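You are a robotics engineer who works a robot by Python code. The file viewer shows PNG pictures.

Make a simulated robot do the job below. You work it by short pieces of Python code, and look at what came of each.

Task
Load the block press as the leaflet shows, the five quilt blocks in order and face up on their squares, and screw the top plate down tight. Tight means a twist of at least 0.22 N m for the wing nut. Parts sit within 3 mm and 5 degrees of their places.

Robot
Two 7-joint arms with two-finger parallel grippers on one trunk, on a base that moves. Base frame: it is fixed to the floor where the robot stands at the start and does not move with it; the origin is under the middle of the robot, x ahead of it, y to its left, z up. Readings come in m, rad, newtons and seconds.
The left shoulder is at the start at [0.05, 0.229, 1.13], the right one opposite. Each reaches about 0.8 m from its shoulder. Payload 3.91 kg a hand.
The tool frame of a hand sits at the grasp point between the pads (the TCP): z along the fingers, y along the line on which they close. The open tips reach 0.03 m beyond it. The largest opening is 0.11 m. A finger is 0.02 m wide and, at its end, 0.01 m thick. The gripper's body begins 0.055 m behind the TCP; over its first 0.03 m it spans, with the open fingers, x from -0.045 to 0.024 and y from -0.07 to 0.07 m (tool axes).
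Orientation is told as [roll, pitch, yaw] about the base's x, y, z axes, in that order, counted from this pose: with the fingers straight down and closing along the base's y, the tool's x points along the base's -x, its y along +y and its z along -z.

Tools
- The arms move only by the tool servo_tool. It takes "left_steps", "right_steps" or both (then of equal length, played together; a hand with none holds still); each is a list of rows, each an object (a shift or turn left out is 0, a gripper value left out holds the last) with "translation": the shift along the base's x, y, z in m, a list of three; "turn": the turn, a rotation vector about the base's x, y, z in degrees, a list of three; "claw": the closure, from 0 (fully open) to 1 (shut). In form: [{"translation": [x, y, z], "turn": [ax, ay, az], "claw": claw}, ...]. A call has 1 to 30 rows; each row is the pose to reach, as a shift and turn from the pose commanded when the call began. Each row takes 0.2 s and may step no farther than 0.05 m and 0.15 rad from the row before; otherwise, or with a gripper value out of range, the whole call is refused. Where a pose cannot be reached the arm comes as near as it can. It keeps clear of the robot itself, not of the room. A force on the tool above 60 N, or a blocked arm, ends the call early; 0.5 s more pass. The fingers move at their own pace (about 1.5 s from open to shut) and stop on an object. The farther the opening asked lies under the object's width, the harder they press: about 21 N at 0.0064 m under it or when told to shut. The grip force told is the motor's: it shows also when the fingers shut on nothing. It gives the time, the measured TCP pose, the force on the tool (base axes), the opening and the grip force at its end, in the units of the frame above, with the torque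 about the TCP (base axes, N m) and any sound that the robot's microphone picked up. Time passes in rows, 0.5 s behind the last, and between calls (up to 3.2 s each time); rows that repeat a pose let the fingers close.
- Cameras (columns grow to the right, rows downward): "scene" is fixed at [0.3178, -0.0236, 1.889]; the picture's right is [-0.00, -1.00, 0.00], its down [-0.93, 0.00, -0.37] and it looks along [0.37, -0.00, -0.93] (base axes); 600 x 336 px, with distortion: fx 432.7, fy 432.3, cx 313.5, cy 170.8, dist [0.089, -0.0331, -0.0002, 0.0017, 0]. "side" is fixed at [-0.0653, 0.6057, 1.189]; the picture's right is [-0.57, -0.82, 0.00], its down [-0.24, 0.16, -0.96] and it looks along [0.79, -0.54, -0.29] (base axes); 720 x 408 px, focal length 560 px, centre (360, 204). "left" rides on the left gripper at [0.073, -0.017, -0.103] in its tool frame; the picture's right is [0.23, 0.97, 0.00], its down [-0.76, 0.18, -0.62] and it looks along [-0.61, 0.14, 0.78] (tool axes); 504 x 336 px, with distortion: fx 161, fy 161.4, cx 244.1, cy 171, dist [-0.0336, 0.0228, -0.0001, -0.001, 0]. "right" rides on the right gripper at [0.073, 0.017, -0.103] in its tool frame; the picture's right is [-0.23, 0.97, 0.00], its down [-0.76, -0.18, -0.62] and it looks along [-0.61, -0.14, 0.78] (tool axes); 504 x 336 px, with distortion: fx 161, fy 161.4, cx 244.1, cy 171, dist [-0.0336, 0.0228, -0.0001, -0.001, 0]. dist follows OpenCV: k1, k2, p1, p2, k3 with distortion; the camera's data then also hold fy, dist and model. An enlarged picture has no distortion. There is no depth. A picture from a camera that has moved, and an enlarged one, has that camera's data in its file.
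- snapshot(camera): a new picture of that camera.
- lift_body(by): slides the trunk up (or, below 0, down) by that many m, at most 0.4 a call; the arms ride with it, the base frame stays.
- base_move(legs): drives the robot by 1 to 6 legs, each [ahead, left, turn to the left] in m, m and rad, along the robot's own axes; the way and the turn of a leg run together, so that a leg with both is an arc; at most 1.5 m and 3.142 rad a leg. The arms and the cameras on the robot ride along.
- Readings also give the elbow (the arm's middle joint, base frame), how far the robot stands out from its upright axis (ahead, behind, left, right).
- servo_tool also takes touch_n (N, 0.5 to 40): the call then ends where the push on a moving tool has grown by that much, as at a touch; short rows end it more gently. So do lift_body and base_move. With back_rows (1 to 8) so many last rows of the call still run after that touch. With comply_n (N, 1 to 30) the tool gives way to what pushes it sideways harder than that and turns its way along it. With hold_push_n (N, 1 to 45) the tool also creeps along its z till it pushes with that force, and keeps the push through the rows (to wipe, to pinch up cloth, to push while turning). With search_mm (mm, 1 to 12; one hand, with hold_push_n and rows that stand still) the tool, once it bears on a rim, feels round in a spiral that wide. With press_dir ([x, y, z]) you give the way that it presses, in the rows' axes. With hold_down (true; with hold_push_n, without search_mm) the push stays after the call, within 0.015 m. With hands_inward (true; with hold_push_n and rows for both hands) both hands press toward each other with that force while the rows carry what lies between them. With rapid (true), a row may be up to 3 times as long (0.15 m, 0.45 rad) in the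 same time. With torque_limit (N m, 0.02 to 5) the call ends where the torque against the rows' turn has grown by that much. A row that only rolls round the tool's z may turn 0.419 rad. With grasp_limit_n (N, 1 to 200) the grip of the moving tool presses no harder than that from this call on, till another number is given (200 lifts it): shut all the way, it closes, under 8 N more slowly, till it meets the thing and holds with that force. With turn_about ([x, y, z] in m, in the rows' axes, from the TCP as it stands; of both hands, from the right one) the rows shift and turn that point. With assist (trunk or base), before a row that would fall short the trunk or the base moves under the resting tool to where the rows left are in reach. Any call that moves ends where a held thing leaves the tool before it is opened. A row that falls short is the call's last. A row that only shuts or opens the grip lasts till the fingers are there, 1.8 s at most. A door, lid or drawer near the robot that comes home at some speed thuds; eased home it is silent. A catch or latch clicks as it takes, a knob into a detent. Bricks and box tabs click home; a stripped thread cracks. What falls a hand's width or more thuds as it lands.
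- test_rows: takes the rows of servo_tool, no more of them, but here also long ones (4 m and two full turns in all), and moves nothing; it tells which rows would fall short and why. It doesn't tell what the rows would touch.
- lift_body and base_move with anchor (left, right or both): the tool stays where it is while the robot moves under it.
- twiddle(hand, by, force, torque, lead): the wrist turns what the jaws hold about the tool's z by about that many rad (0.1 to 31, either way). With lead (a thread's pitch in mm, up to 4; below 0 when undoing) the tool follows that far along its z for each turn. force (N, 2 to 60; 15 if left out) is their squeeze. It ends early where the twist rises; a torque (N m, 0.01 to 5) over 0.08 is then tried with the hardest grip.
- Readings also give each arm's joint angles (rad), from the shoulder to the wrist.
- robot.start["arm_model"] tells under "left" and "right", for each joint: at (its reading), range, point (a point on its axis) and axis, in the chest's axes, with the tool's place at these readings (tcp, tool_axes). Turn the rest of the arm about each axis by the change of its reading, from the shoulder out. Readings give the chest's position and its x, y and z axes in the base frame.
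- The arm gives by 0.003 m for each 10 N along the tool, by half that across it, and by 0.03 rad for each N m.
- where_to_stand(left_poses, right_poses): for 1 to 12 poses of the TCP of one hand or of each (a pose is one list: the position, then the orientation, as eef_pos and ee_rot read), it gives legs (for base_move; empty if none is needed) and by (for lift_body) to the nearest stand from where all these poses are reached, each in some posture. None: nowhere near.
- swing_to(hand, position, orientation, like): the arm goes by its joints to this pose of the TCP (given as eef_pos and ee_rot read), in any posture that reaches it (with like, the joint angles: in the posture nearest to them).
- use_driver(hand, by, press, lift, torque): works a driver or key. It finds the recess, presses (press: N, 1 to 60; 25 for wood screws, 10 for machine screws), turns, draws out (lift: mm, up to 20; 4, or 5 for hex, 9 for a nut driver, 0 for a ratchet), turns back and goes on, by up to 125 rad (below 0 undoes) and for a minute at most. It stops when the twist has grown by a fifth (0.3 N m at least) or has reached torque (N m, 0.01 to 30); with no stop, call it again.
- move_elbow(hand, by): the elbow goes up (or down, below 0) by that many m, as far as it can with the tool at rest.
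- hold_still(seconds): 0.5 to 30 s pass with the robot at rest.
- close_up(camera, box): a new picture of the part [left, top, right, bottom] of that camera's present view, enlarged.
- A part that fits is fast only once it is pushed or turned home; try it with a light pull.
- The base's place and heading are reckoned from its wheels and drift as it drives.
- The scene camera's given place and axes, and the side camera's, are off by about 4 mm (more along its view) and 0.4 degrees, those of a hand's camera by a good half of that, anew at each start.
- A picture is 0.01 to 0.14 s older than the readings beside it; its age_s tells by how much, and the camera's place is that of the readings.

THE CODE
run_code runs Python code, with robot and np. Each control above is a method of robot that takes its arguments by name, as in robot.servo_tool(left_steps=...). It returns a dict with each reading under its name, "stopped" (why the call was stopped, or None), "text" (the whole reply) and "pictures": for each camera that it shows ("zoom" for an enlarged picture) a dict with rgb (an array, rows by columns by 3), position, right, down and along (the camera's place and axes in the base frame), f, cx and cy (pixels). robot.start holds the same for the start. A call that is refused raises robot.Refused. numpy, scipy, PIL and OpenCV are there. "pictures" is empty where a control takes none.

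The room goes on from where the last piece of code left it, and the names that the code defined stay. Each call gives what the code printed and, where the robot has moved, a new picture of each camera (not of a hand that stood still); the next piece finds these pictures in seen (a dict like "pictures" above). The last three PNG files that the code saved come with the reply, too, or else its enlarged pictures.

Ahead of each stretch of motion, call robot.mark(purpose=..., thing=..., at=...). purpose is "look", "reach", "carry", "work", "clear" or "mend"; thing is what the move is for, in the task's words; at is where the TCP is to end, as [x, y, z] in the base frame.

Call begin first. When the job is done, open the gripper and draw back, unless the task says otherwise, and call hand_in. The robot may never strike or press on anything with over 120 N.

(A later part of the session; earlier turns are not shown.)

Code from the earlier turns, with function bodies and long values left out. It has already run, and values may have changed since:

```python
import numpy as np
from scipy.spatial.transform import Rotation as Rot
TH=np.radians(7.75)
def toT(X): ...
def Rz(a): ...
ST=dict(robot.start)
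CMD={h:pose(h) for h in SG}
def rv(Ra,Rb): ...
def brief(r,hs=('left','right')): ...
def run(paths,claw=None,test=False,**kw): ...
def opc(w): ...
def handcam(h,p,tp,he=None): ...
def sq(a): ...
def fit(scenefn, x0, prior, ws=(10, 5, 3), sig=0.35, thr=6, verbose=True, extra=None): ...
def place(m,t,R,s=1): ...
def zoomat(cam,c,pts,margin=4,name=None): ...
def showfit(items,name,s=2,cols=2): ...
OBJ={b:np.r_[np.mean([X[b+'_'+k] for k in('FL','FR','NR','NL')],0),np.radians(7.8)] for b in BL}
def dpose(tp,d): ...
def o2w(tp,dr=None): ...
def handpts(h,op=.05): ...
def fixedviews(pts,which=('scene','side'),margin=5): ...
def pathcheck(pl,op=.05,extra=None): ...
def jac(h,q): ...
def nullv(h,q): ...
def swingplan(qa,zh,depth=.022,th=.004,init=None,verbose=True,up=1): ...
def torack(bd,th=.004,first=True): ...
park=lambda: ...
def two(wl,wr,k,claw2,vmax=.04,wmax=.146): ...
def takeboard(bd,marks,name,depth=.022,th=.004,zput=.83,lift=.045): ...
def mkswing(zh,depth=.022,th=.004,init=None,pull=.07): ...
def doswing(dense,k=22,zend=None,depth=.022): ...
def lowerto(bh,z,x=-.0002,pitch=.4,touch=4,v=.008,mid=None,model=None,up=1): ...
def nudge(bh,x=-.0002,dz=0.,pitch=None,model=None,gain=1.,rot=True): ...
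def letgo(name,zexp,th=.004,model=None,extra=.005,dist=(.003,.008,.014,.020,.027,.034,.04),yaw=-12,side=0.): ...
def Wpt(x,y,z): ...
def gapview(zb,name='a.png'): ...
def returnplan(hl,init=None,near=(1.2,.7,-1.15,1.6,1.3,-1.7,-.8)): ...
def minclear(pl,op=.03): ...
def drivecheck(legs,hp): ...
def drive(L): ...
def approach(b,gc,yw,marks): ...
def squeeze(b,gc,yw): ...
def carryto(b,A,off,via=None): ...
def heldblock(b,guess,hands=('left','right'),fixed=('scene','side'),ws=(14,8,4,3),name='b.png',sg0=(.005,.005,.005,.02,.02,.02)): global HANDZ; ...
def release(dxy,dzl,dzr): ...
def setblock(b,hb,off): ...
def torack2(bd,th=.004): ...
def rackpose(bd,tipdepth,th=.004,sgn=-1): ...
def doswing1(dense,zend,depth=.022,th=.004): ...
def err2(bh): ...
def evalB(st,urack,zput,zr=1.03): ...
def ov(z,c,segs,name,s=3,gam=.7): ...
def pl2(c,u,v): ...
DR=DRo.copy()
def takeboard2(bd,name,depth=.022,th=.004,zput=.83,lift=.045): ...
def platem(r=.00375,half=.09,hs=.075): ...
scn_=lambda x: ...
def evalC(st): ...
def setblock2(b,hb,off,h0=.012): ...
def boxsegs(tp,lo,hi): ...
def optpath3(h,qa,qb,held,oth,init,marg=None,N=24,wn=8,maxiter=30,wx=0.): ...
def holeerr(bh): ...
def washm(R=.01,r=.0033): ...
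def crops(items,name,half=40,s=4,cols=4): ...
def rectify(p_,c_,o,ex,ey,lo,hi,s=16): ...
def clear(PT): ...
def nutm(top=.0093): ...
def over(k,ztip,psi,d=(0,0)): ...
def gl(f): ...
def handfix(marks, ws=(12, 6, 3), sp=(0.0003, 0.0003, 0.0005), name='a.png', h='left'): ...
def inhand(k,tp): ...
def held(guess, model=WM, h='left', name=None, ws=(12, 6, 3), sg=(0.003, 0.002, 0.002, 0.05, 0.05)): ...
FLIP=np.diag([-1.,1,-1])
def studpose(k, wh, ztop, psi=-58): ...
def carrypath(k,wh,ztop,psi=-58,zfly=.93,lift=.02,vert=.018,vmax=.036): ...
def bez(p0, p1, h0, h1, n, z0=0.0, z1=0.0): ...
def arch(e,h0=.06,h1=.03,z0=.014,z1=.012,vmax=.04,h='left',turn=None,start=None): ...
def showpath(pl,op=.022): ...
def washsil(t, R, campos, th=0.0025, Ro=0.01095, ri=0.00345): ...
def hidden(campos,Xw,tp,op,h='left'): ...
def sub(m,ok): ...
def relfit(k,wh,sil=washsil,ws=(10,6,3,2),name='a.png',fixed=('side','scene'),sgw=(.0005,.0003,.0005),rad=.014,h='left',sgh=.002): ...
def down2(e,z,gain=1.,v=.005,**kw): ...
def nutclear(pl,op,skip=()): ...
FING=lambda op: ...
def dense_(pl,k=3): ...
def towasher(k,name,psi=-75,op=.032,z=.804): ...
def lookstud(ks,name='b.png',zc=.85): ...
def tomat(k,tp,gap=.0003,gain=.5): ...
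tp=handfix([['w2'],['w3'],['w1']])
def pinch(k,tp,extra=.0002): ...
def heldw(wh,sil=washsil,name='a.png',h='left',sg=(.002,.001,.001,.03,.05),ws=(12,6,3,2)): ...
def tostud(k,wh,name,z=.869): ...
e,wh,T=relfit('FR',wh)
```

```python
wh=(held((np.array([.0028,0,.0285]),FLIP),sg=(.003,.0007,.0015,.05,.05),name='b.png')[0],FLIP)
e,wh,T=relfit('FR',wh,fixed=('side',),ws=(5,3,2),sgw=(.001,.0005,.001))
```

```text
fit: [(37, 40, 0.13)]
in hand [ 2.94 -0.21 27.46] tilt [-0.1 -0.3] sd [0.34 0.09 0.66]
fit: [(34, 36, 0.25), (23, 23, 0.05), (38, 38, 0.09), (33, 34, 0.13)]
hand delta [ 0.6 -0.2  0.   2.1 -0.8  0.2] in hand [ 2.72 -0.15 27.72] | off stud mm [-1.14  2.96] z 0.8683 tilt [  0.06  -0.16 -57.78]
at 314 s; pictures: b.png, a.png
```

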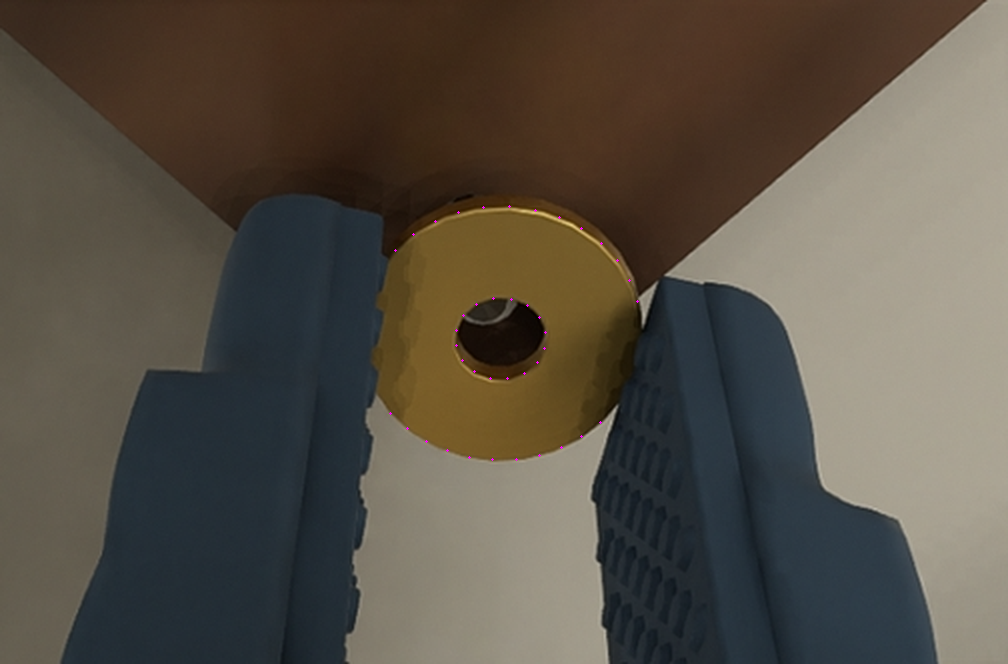

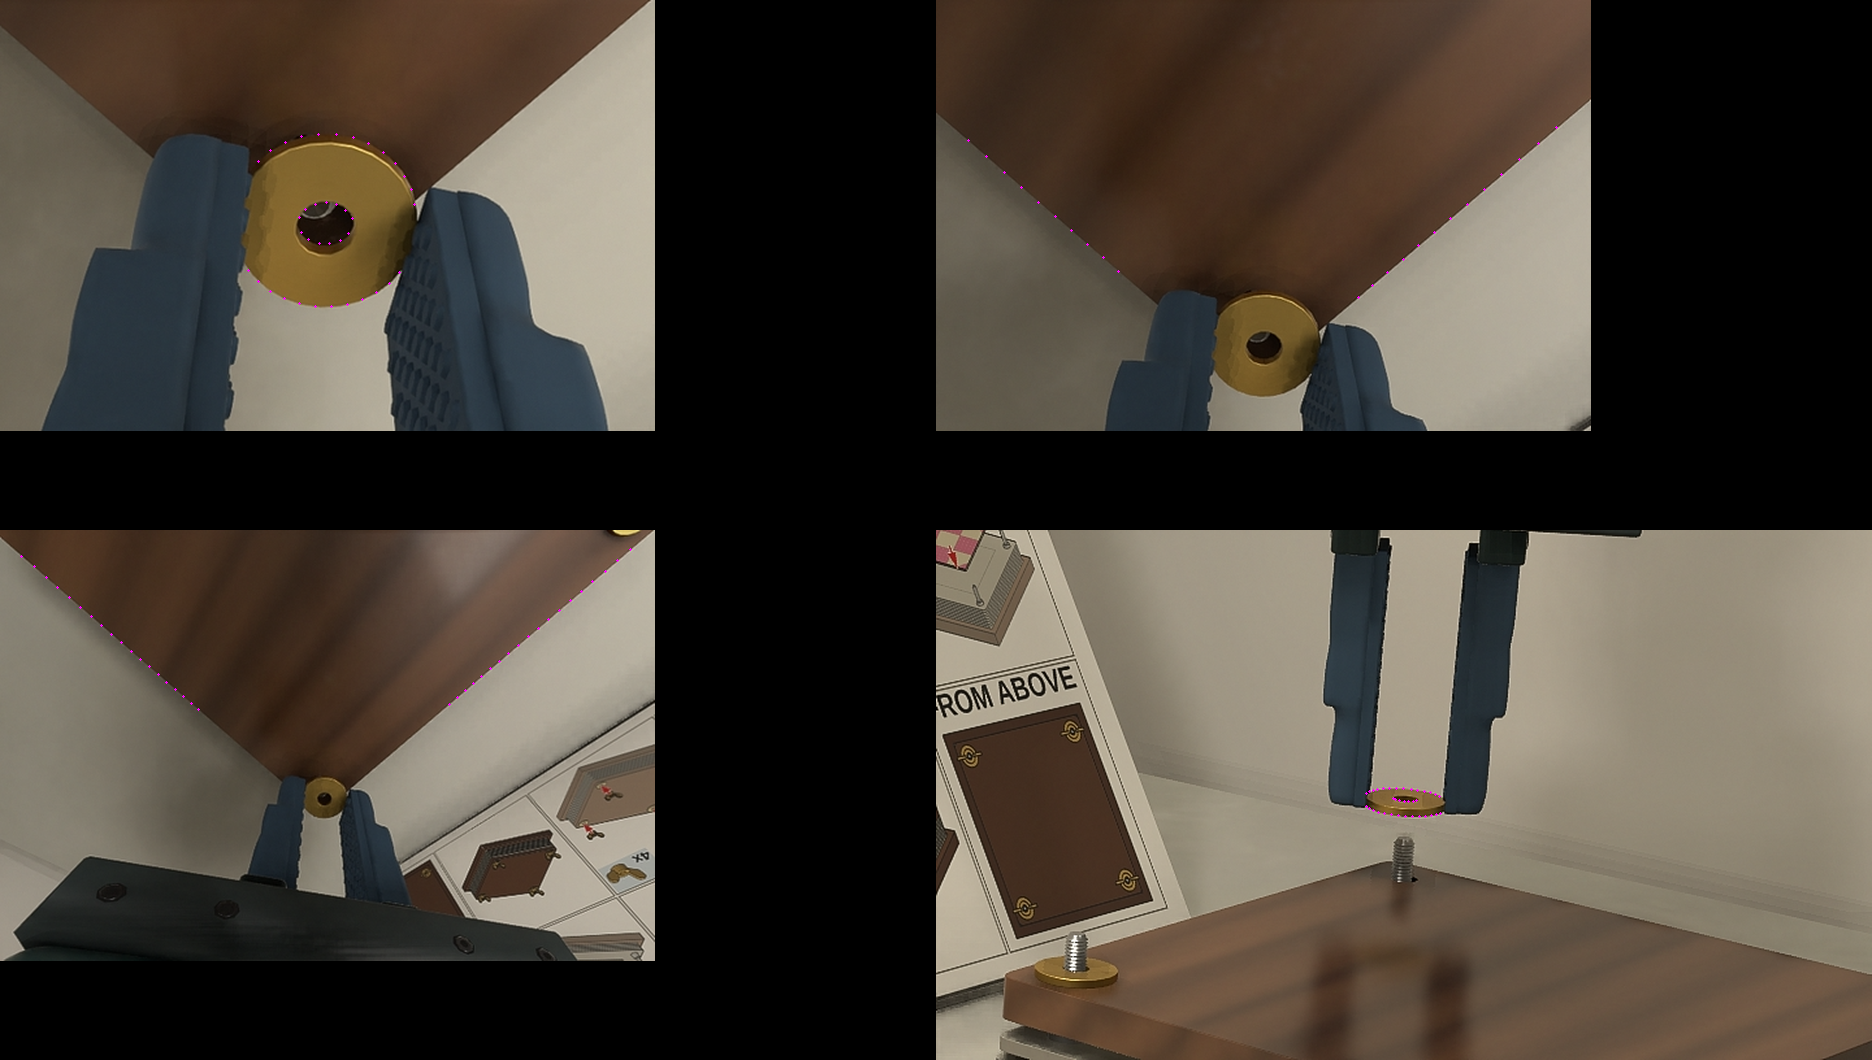

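```python
r=down2(e,.8605,gain=.8,v=.003)
e,wh,T=relfit('FR',wh,fixed=('side',),ws=(6,3,2),sgw=(.001,.0005,.001))
```

```text
t 314.4 stopped: None | base [0.1603, -0.0835, -0.815] chest z 1.1725
  left T [ 0.66   -0.4895  0.8886] rot [0.001, -0.004, -0.913] F [0.2, 0.0, 0.2] Tq [0.02, -0.03, 0.01] op 0.02 8.2 q [1.134, 0.281, -0.88, 0.876, 0.89, -1.682, 0.309]
   ["left joints allow a turn about the tool's z of: [3.316, -3.142]", 'stops so far: 1']
fit: [(34, 35, 0.24), (23, 23, 0.09), (36, 36, 0.07), (33, 34, 0.12)]
hand delta [ 1.1 -1.   0.2  1.5 -0.   0.4] in hand [ 2.68 -0.15 27.78] | off stud mm [-0.44 -0.03] z 0.8608 tilt [  0.1   -0.15 -57.8 ]
at 314 s; pictures: scene, left, side, a.png
```

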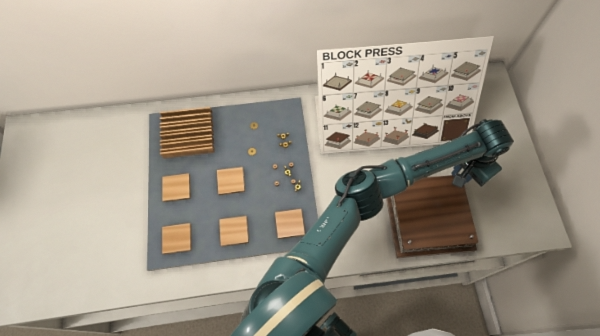

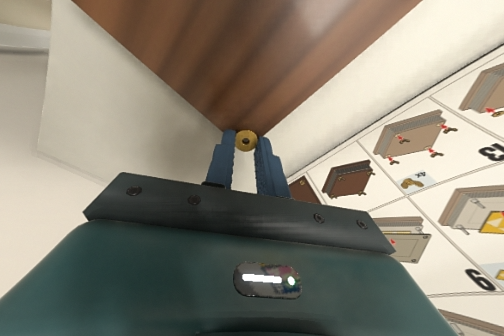

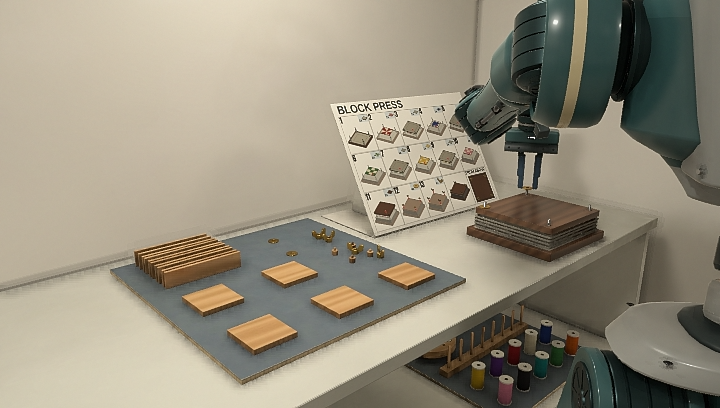

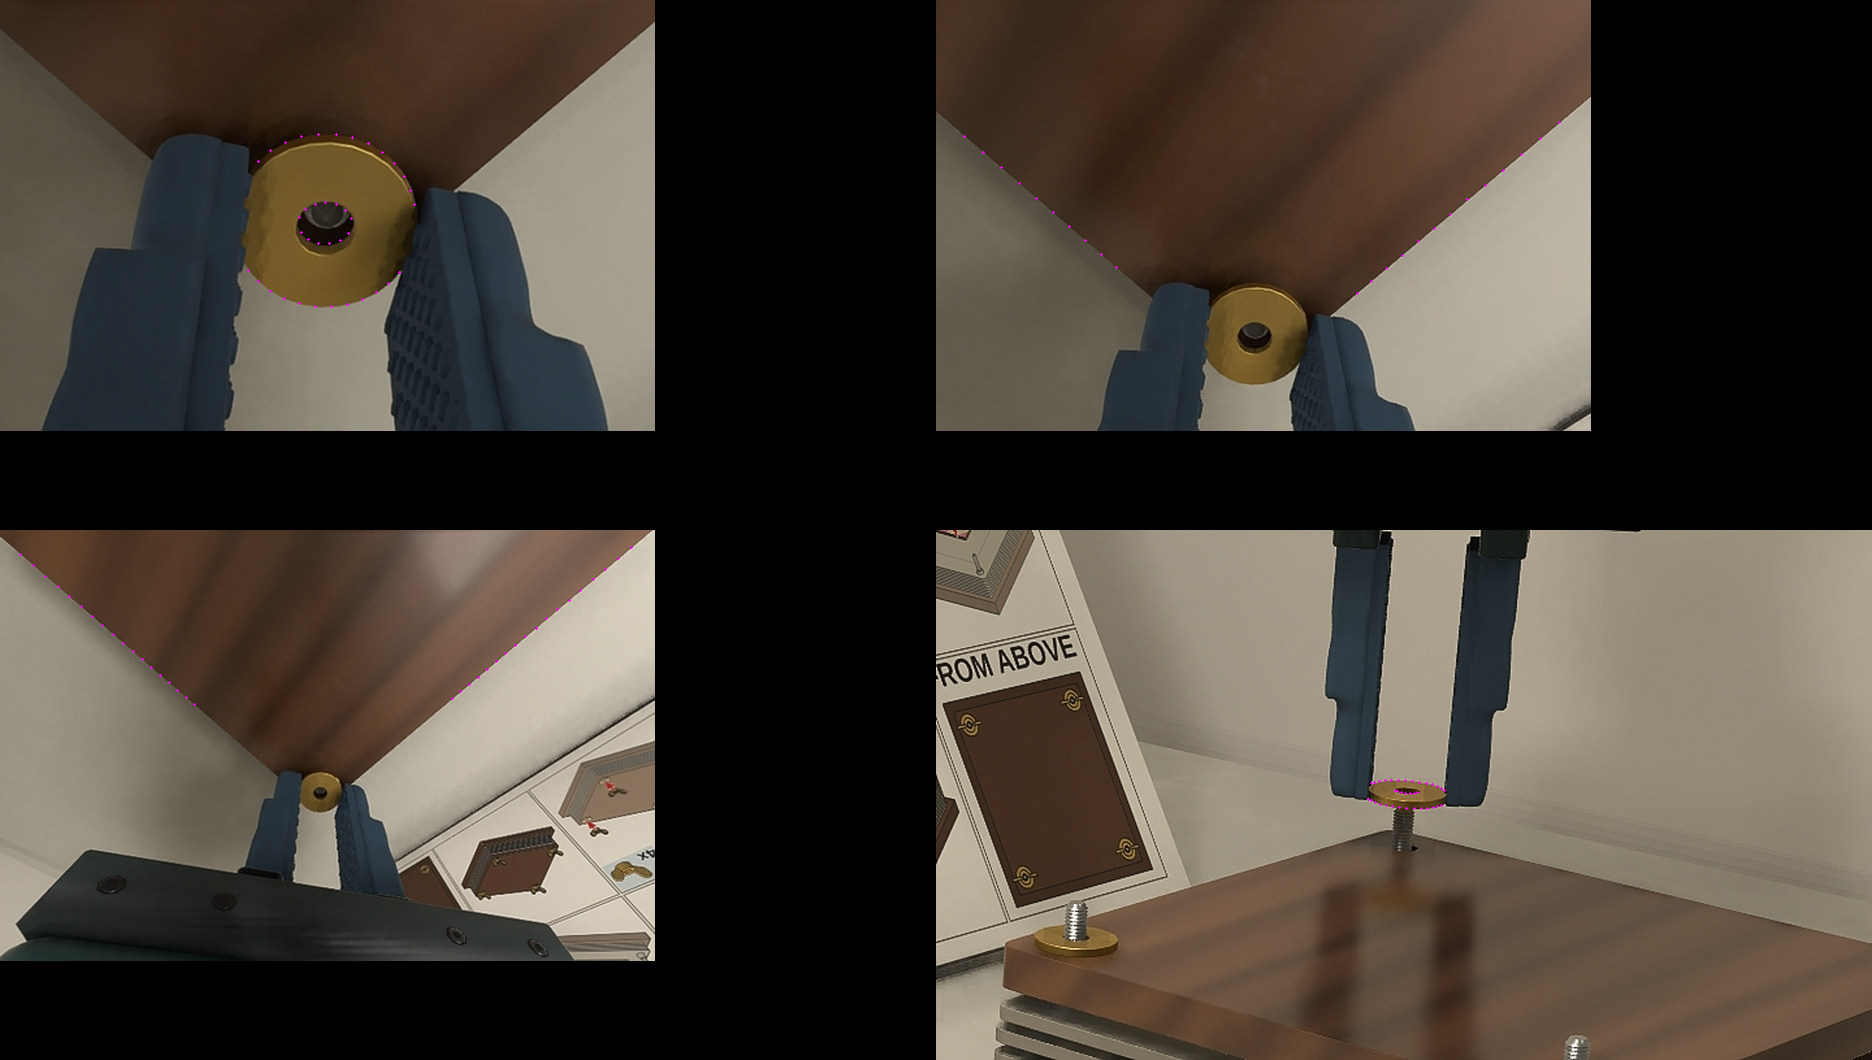

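```python
r=down2(e,.8485,gain=.7,v=.003,touch_n=4)
e,wh,T=relfit('FR',wh,fixed=('side',),ws=(6,3,2),sgw=(.001,.0005,.001))
```

```text
t 315.8 stopped: None | base [0.1603, -0.0835, -0.815] chest z 1.1725
  left T [ 0.6609 -0.4906  0.8757] rot [0.001, -0.004, -0.913] F [-1.2, -0.9, -1.1] Tq [0.02, 0.0, -0.02] op 0.02 7.4 q [1.121, 0.274, -0.883, 0.853, 0.883, -1.655, 0.298]
   ["left joints allow a turn about the tool's z of: [3.316, -3.142]", 'stops so far: 1']
fit: [(18, 28, 0.61), (23, 23, 0.08), (33, 33, 0.06), (30, 32, 0.22)]
hand delta [-0.4  0.9  2.9  1.   2.2  0.2] in hand [ 1.02  0.29 30.35] | off stud mm [0.37 0.35] z 0.8482 tilt [ -0.01  -0.1  -57.79]
at 316 s; pictures: scene, left, side, a.png
```

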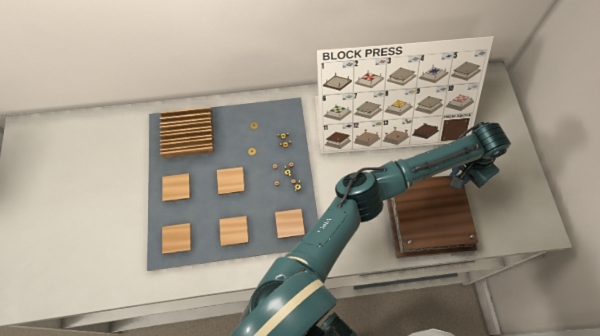

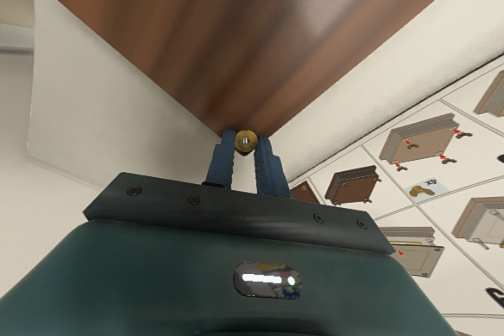

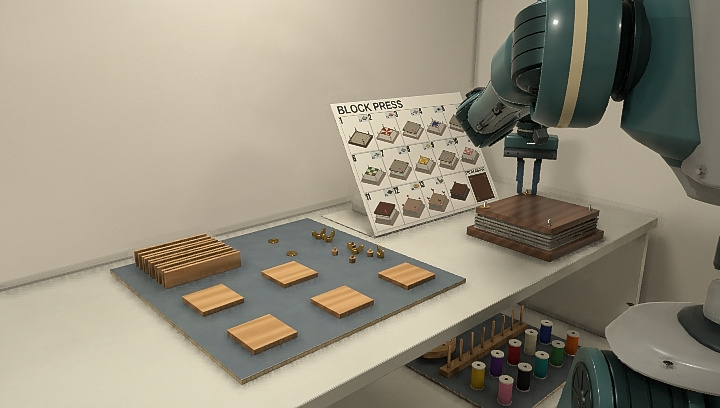

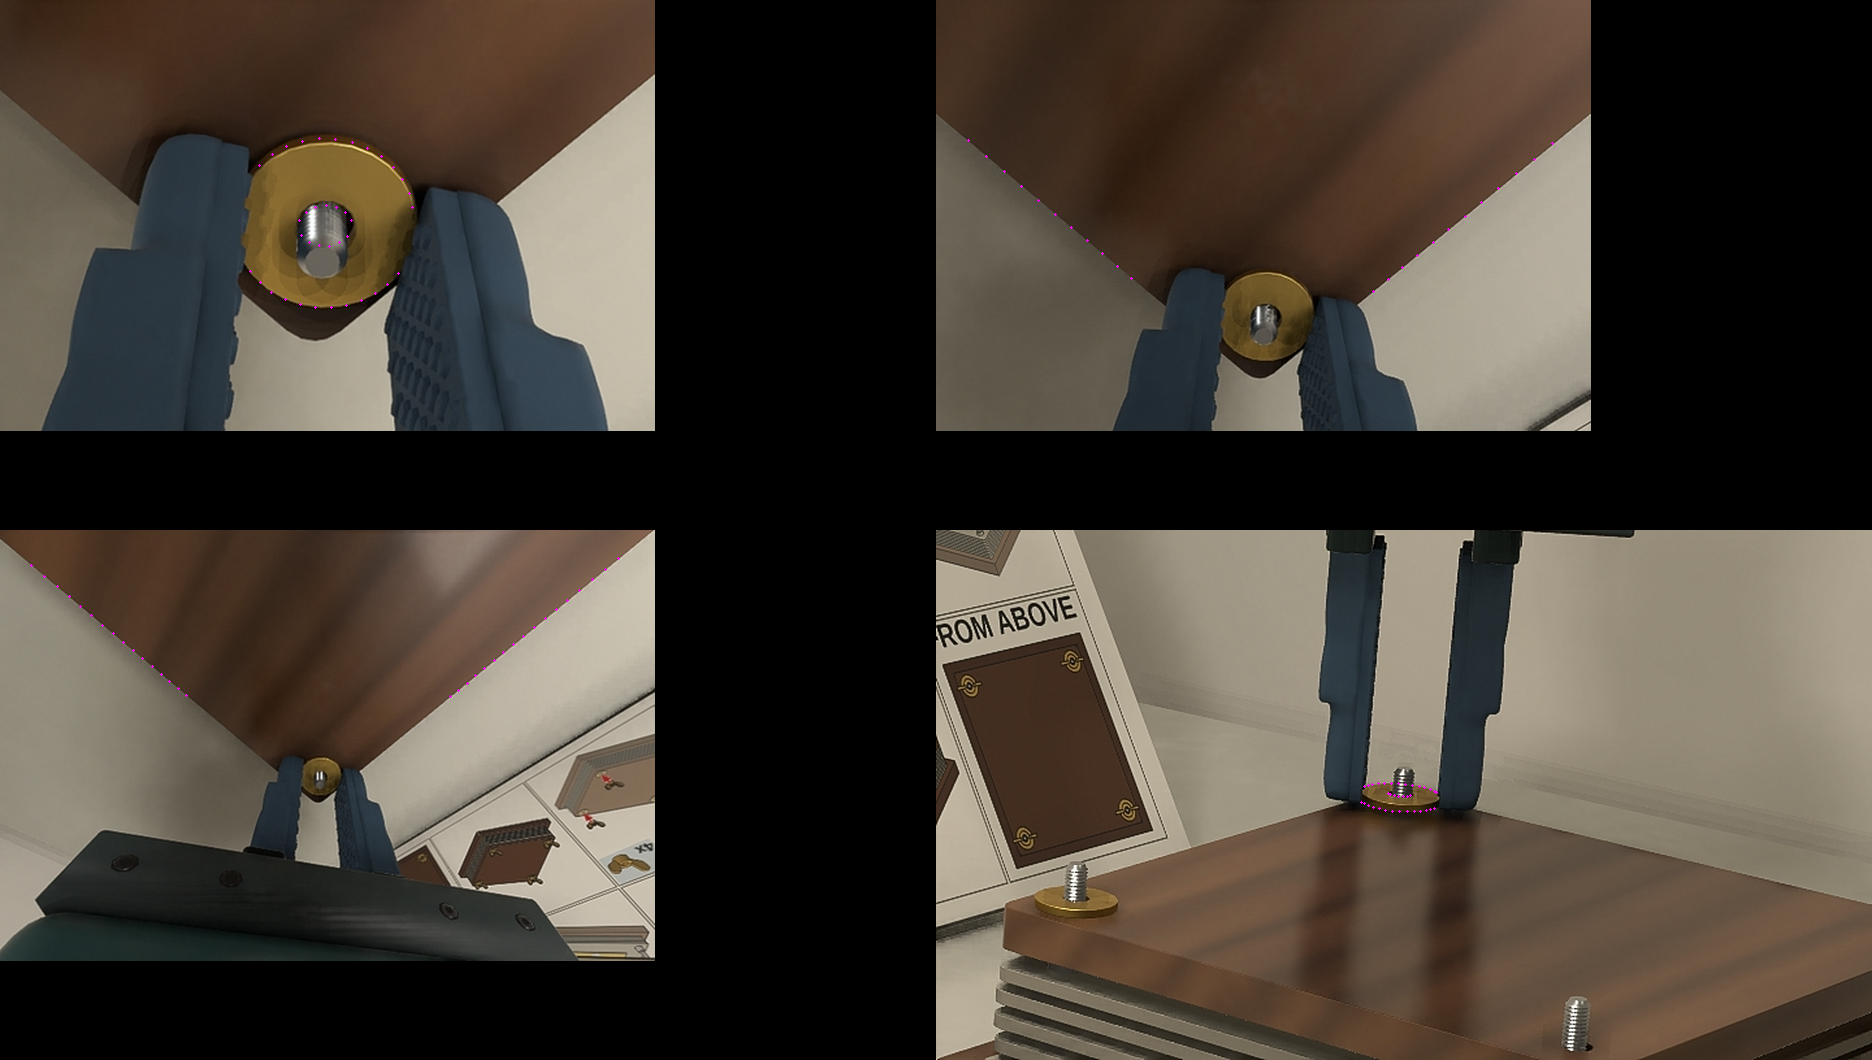

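```python
def arch(e,h0=.06,h1=.03,z0=.014,z1=.012,vmax=.042,h='left',turn=None,start=None,bow=0.):
    t,R=start or CMD[h];w=rv(e[1],R) if turn is None else turn;bv=Rz(TH-DR[2])@[-bow,0,0]
    for n in range(4,31):
        Pn,fr=bez(t,e[0],h0,h1,n,z0,z1);Pn=Pn+np.outer(4*fr*(1-fr),bv)
        if np.linalg.norm(np.diff(np.r_[[t],Pn],axis=0),axis=1).max()<=vmax and np.diff(np.r_[0,fr]).max()*np.linalg.norm(w)<.145: break
    return {h:[(p_,Rot.from_rotvec(f_*w).as_matrix()@R) for p_,f_ in zip(Pn,fr)]}
def leafclear(pl,op=.03): return min(clear(toT(handpts('left',op)@o2w(tp_)[1].T+o2w(tp_)[0]))['leaf'] for tp_ in pl['left'])
def bowed(e_,**kw):
    for bow in(0,.01,.02,.03,.04,.05):
        pl=arch(e_,bow=bow,**kw)
        if leafclear(pl)>.04: break
    return pl
def towasher(k,name,psi=-75,op=.032,z=.804):
    pl=bowed(over(k,z,psi),h0=.03,h1=.10,z0=.016,z1=.014);pathcheck(pl,op);assert nutclear(dense_(pl),op)>.01
    pl={'left':[CMD['left']]*2+pl['left']}
    rt=run(pl,test=True);assert 'every row' in rt['text']
    robot.mark(purpose='reach',thing=name,at=list(map(float,over(k,.788,psi)[0])))
    r=run(pl,claw={'left':opc(op)});brief(r,['left']);assert not r['stopped']
towasher('w3','third washer')
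tp=handfix([['w3'],['w1']],ws=(24,12,6,3),sp=(.001,.001,.002));print(inhand('w3',tp))
lookstud(['FL','FR'])
```

```text
left {'rack': 0.087, 'leaf': 0.045, 'table': 0.001, 'studs': 0.0, 'wall': 0.125}
nuts {'n1': 0.062, 'n2': 0.059, 'n3': 0.0615, 'n4': 0.0808}
test: every row is in reach
t 321.2 stopped: None | base [0.1603, -0.0835, -0.815] chest z 1.1717
  left T [0.837  0.0348 0.8338] rot [0.002, 0.001, -1.176] F [0.5, 0.4, 0.1] Tq [-0.03, 0.02, -0.03] op 0.032 0.1 q [0.278, 1.669, -0.92, 1.358, 1.84, -0.974, -0.716]
   ["left joints allow a turn about the tool's z of: [2.269, -3.665]", 'stops so far: 1']
fit: [(52, 52, 0.15), (33, 33, 0.11)]
drift step mm/mrad [ 0.4 -1.6  2.6] hand [array([ 0.1, -0.4, -0.7,  0.3,  0.7,  2.6])] base [  0.1525  -0.1045 -54.1226]
hand [0.841  0.0377 0.8334] [ -0.05   0.03 -74.71]
[-0.0019 -0.0003  0.0431]
at 321 s; pictures: scene, left, side, a.png, b.png
```

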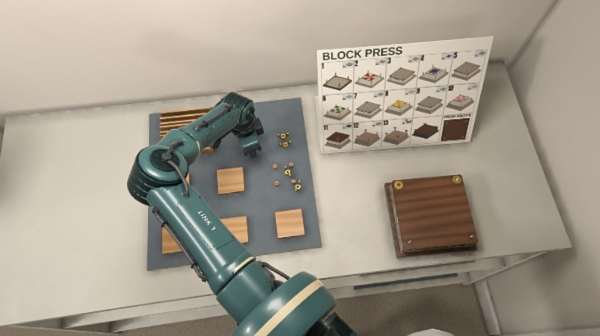

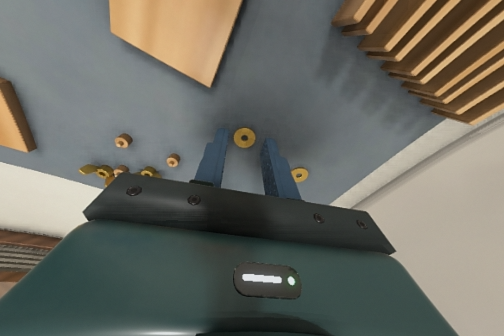

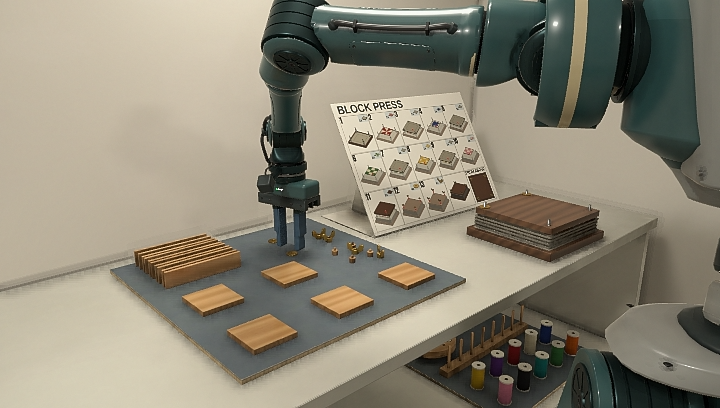

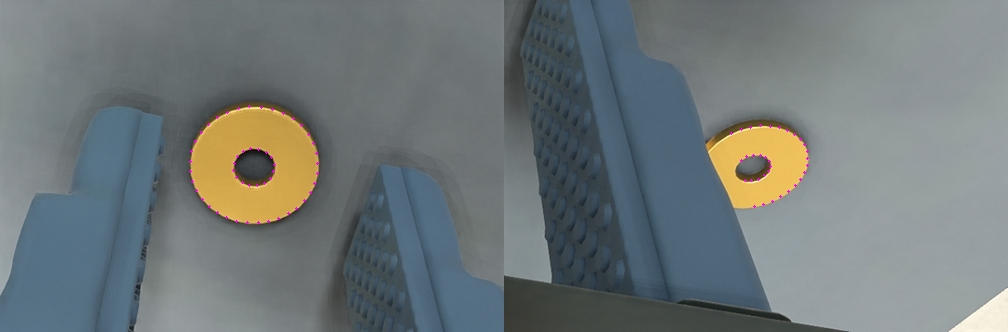

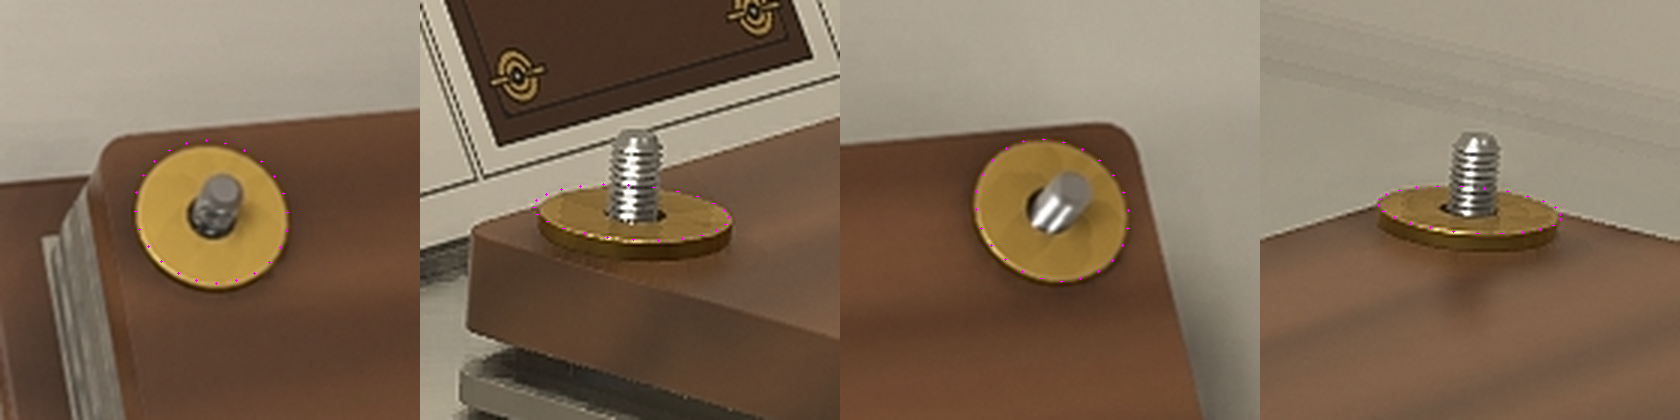

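```python
def tomat(k,tp,gap=.0002,gain=.7,x0=.0015):
    d=inhand(k,tp);t,R=CMD['left'];dz=d[2]+.0025-.03-gap;lat=gain*(R@np.r_[d[0]-x0,d[1],0])
    ps=[(t+lat*min(1,2*f)+[0,0,-dz*f],R) for f in(.32,.62,.84,1.)]
    r=run({'left':ps},touch_n=4);brief(r,['left']);return r
r=tomat('w3',tp)
tp=handfix([['w3'],['w1']],sp=(.0001,.0001,.0001));print(inhand('w3',tp))
def pinch(k,tp,extra=.0002):
    d=inhand(k,tp);t,R=CMD['left'];dz=0 if ST['left_wrist_force'][2]>1.6 else np.clip(d[2]+.0025-.03+extra,.0004,.002);P_=(t+[0,0,-dz],R)
    ps,cl=([P_,P_],[opc(.032),1.0]) if dz else ([P_],[1.0])
    r=run({'left':ps},claw={'left':cl},grasp_limit_n=9);brief(r,['left']);assert .018<r['left_opening']<.023
    return (held((np.array([d[0],0,.0277]),FLIP),sg=(.003,.0005,.0006,.02,.02),name='b.png')[0],FLIP)
wh=pinch('w3',tp)
```

```text
t 322.5 stopped: None | base [0.1603, -0.0835, -0.815] chest z 1.1717
  left T [0.8369 0.0319 0.8186] rot [-0.003, -0.001, -1.179] F [1.3, 0.2, 1.3] Tq [0.01, 0.01, -0.01] op 0.032 0.0 q [0.274, 1.625, -0.915, 1.328, 1.812, -0.97, -0.714]
   ["left joints allow a turn about the tool's z of: [2.269, -3.665]", 'stops so far: 1']
fit: [(52, 52, 0.07), (39, 39, 0.13)]
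drift step mm/mrad [ 0. -0. -0.] hand [array([ 0.9, -0.9,  0.7,  0.3, -1.2, -2.3])] base [  0.1525  -0.1045 -54.1253]
hand [0.842  0.034  0.8192] [ -0.08  -0.1  -75.11]
[ 0.002  -0.0003  0.0289]
t 323.6 stopped: None | base [0.1603, -0.0835, -0.815] chest z 1.1717
  left T [0.8378 0.0305 0.8179] rot [-0.001, -0.001, -1.18] F [0.4, -0.3, 2.6] Tq [0.0, 0.03, -0.02] op 0.02 7.9 q [0.274, 1.621, -0.915, 1.325, 1.808, -0.967, -0.712]
   ["left joints allow a turn about the tool's z of: [2.269, -3.665]", 'stops so far: 1']
fit: [(40, 40, 0.1)]
in hand [ 2.04 -0.14 27.71] tilt [-0.  -0.5] sd [0.21 0.06 0.41]
at 324 s; pictures: scene, left, side, a.png, b.png
```

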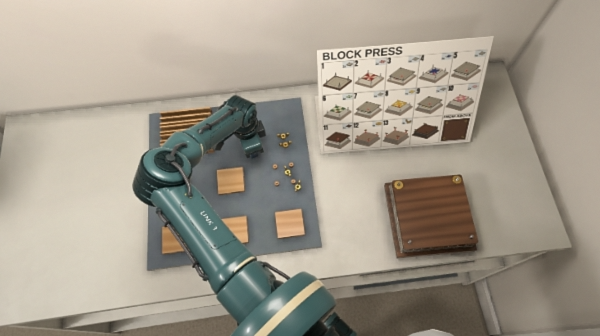

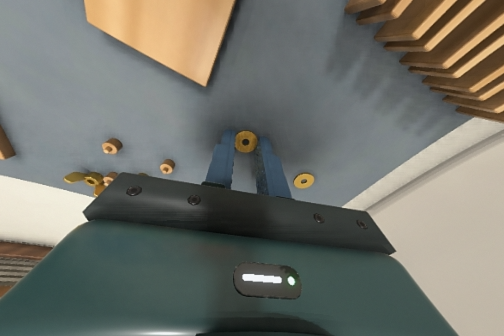

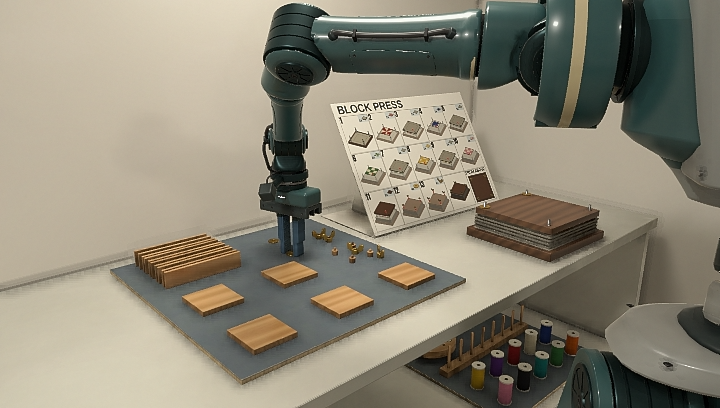

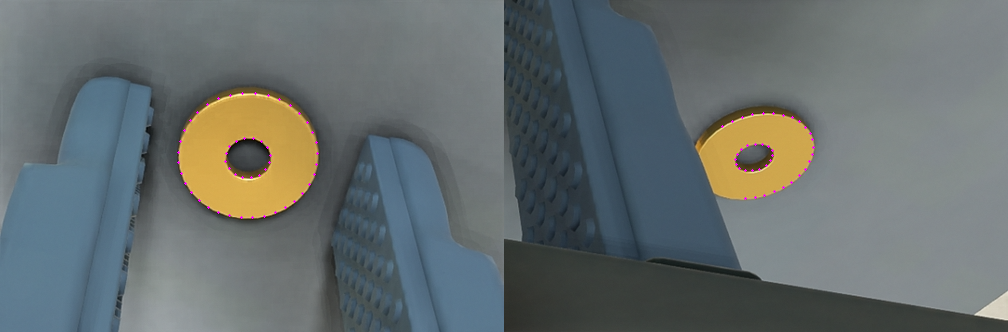

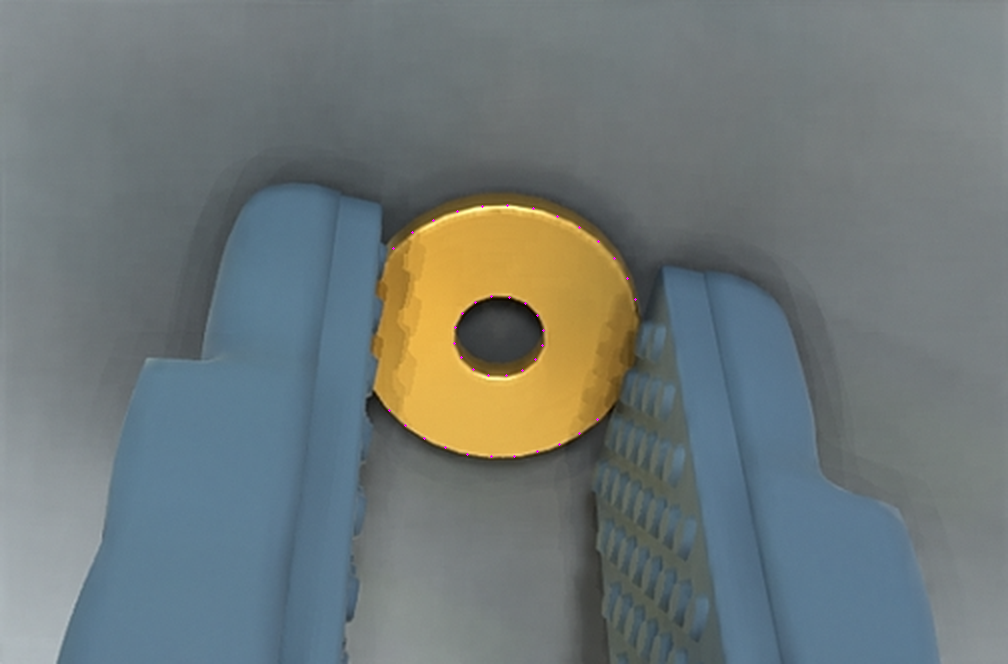

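```python
def tostud(k,wh,name,z=.869):
    pl=bowed(studpose(k,wh,z),h0=.11,h1=.025,z0=.016);pathcheck(pl,.022);assert nutclear(dense_(pl),.022)>.008
    rt=run(pl,test=True);assert 'every row' in rt['text']
    robot.mark(purpose='carry',thing=name,at=list(map(float,studpose(k,wh,.848)[0])))
    r=run(pl);brief(r,['left']);assert not r['stopped'] and r['left_opening']>.018
    return (held(wh,sg=(.003,.0005,.0008,.03,.03),name=None,ws=(20,10,5,3))[0],FLIP)
wh=tostud('NR',wh,'third washer')
e,wh,T=relfit('NR',wh,fixed=('side',),ws=(8,5,3,2))
```

```text
left {'rack': 0.083, 'leaf': 0.078, 'table': 0.0, 'studs': 0.011, 'wall': 0.124}
nuts {'n1': 0.0595, 'n2': 0.0526, 'n3': 0.0514, 'n4': 0.0676}
test: every row is in reach
t 328.9 stopped: None | base [0.1603, -0.0835, -0.815] chest z 1.1717
  left T [ 0.5116 -0.4842  0.8961] rot [-0.005, 0.006, -0.921] F [-0.1, -0.5, 0.6] Tq [0.03, 0.0, 0.04] op 0.0201 7.4 q [1.119, 0.3, -1.138, 1.349, 1.089, -1.735, 0.81]
   ["left joints allow a turn about the tool's z of: [3.84, -2.443]", 'stops so far: 1']
fit: [(34, 38, 0.18)]
in hand [ 2.07 -0.14 27.6 ] tilt [ 0. -0.] sd [0.26 0.08 0.51]
fit: [(34, 37, 0.18), (18, 18, 0.13), (77, 78, 0.06), (33, 33, 0.21)]
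hand delta [-0.8 -0.2 -0.1  1.6  0.2 -1.7] in hand [ 1.93 -0.12 27.78] | off stud mm [ 0.05 -0.21] z 0.8693 tilt [ -0.2    0.45 -58.21]
at 329 s; pictures: scene, left, side, a.png
```

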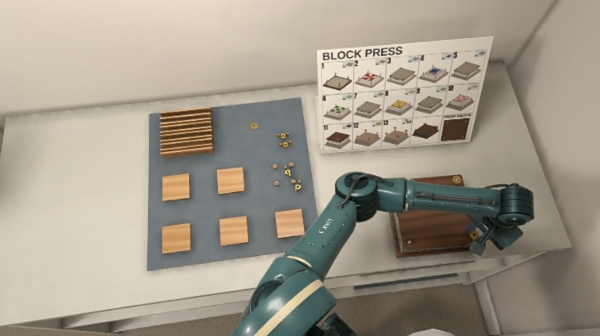

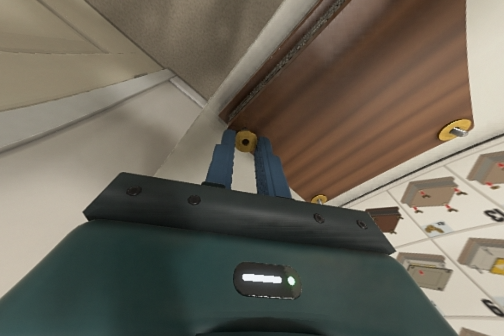

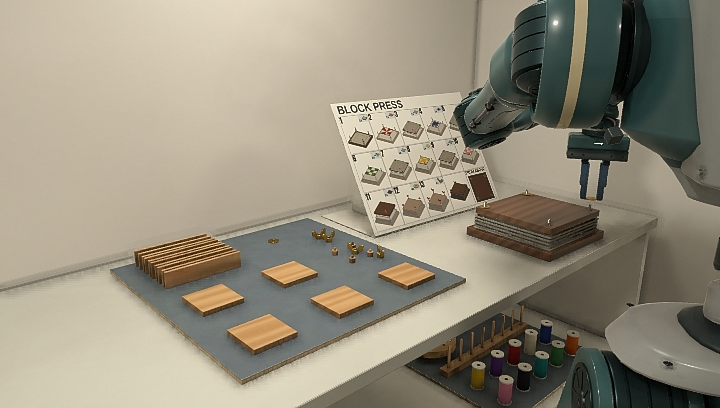

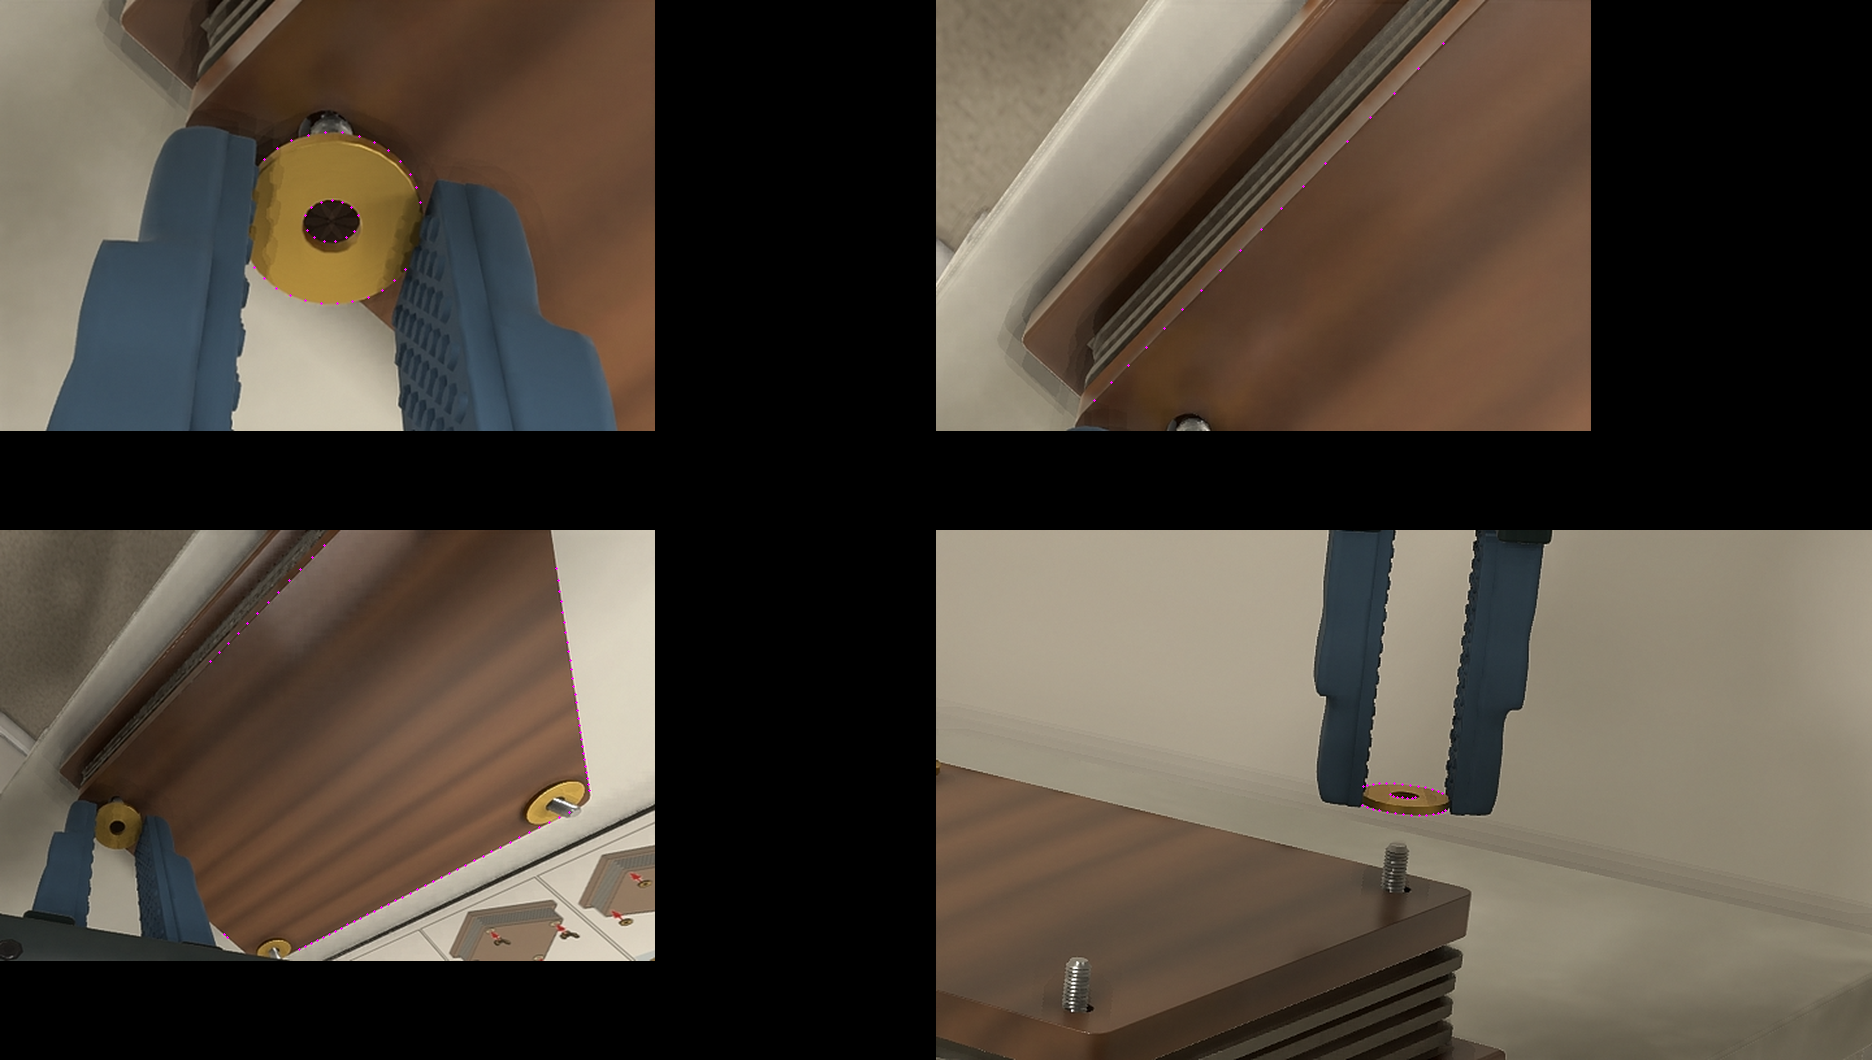

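```python
def slideon(k,e,wh):
    r=down2(e,.8605,gain=.8,v=.003)
    e,wh,T=relfit(k,wh,fixed=('side',),ws=(6,3,2),name='b.png')
    if np.hypot(*e[:2])>1.1e-3: return e,wh,False
    r=down2(e,.8485,gain=.7,v=.003,touch_n=4)
    e,wh,T=relfit(k,wh,fixed=('side',),ws=(4,2),sgw=(.0002,.0002,.0002));return e,wh,True
e,wh,ok=slideon('NR',e,wh);print(ok)
```

```text
t 329.8 stopped: None | base [0.1603, -0.0835, -0.815] chest z 1.1717
  left T [ 0.5113 -0.4838  0.8886] rot [-0.005, 0.006, -0.919] F [0.3, -0.3, -0.9] Tq [-0.01, 0.02, -0.02] op 0.0201 7.6 q [1.107, 0.298, -1.145, 1.339, 1.079, -1.717, 0.805]
   ["left joints allow a turn about the tool's z of: [3.84, -2.443]", 'stops so far: 1']
fit: [(34, 37, 0.26), (17, 17, 0.14), (69, 71, 0.05), (33, 33, 0.19)]
hand delta [-0.9  0.4 -0.6  2.2  0.6 -1.5] in hand [ 1.91 -0.1  27.81] | off stud mm [ 0.36 -0.31] z 0.8604 tilt [ -0.2    0.42 -58.17]
t 331.1 stopped: None | base [0.1603, -0.0835, -0.815] chest z 1.1717
  left T [ 0.5118 -0.4845  0.8753] rot [-0.005, 0.006, -0.919] F [0.1, 0.7, 0.1] Tq [-0.02, 0.05, 0.0] op 0.0201 7.4 q [1.087, 0.295, -1.152, 1.328, 1.065, -1.695, 0.798]
   ["left joints allow a turn about the tool's z of: [3.84, -2.443]", 'stops so far: 1']
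fit: [(30, 34, 0.27), (18, 18, 0.19), (39, 40, 0.06), (30, 32, 0.19)]
hand delta [-1.   1.   0.2  1.5  0.3 -0.5] in hand [ 1.93 -0.14 27.73] | off stud mm [-0.04  0.44] z 0.848 tilt [ -0.21   0.43 -58.11]
True
at 331 s; pictures: scene, left, side, b.png, a.png
```

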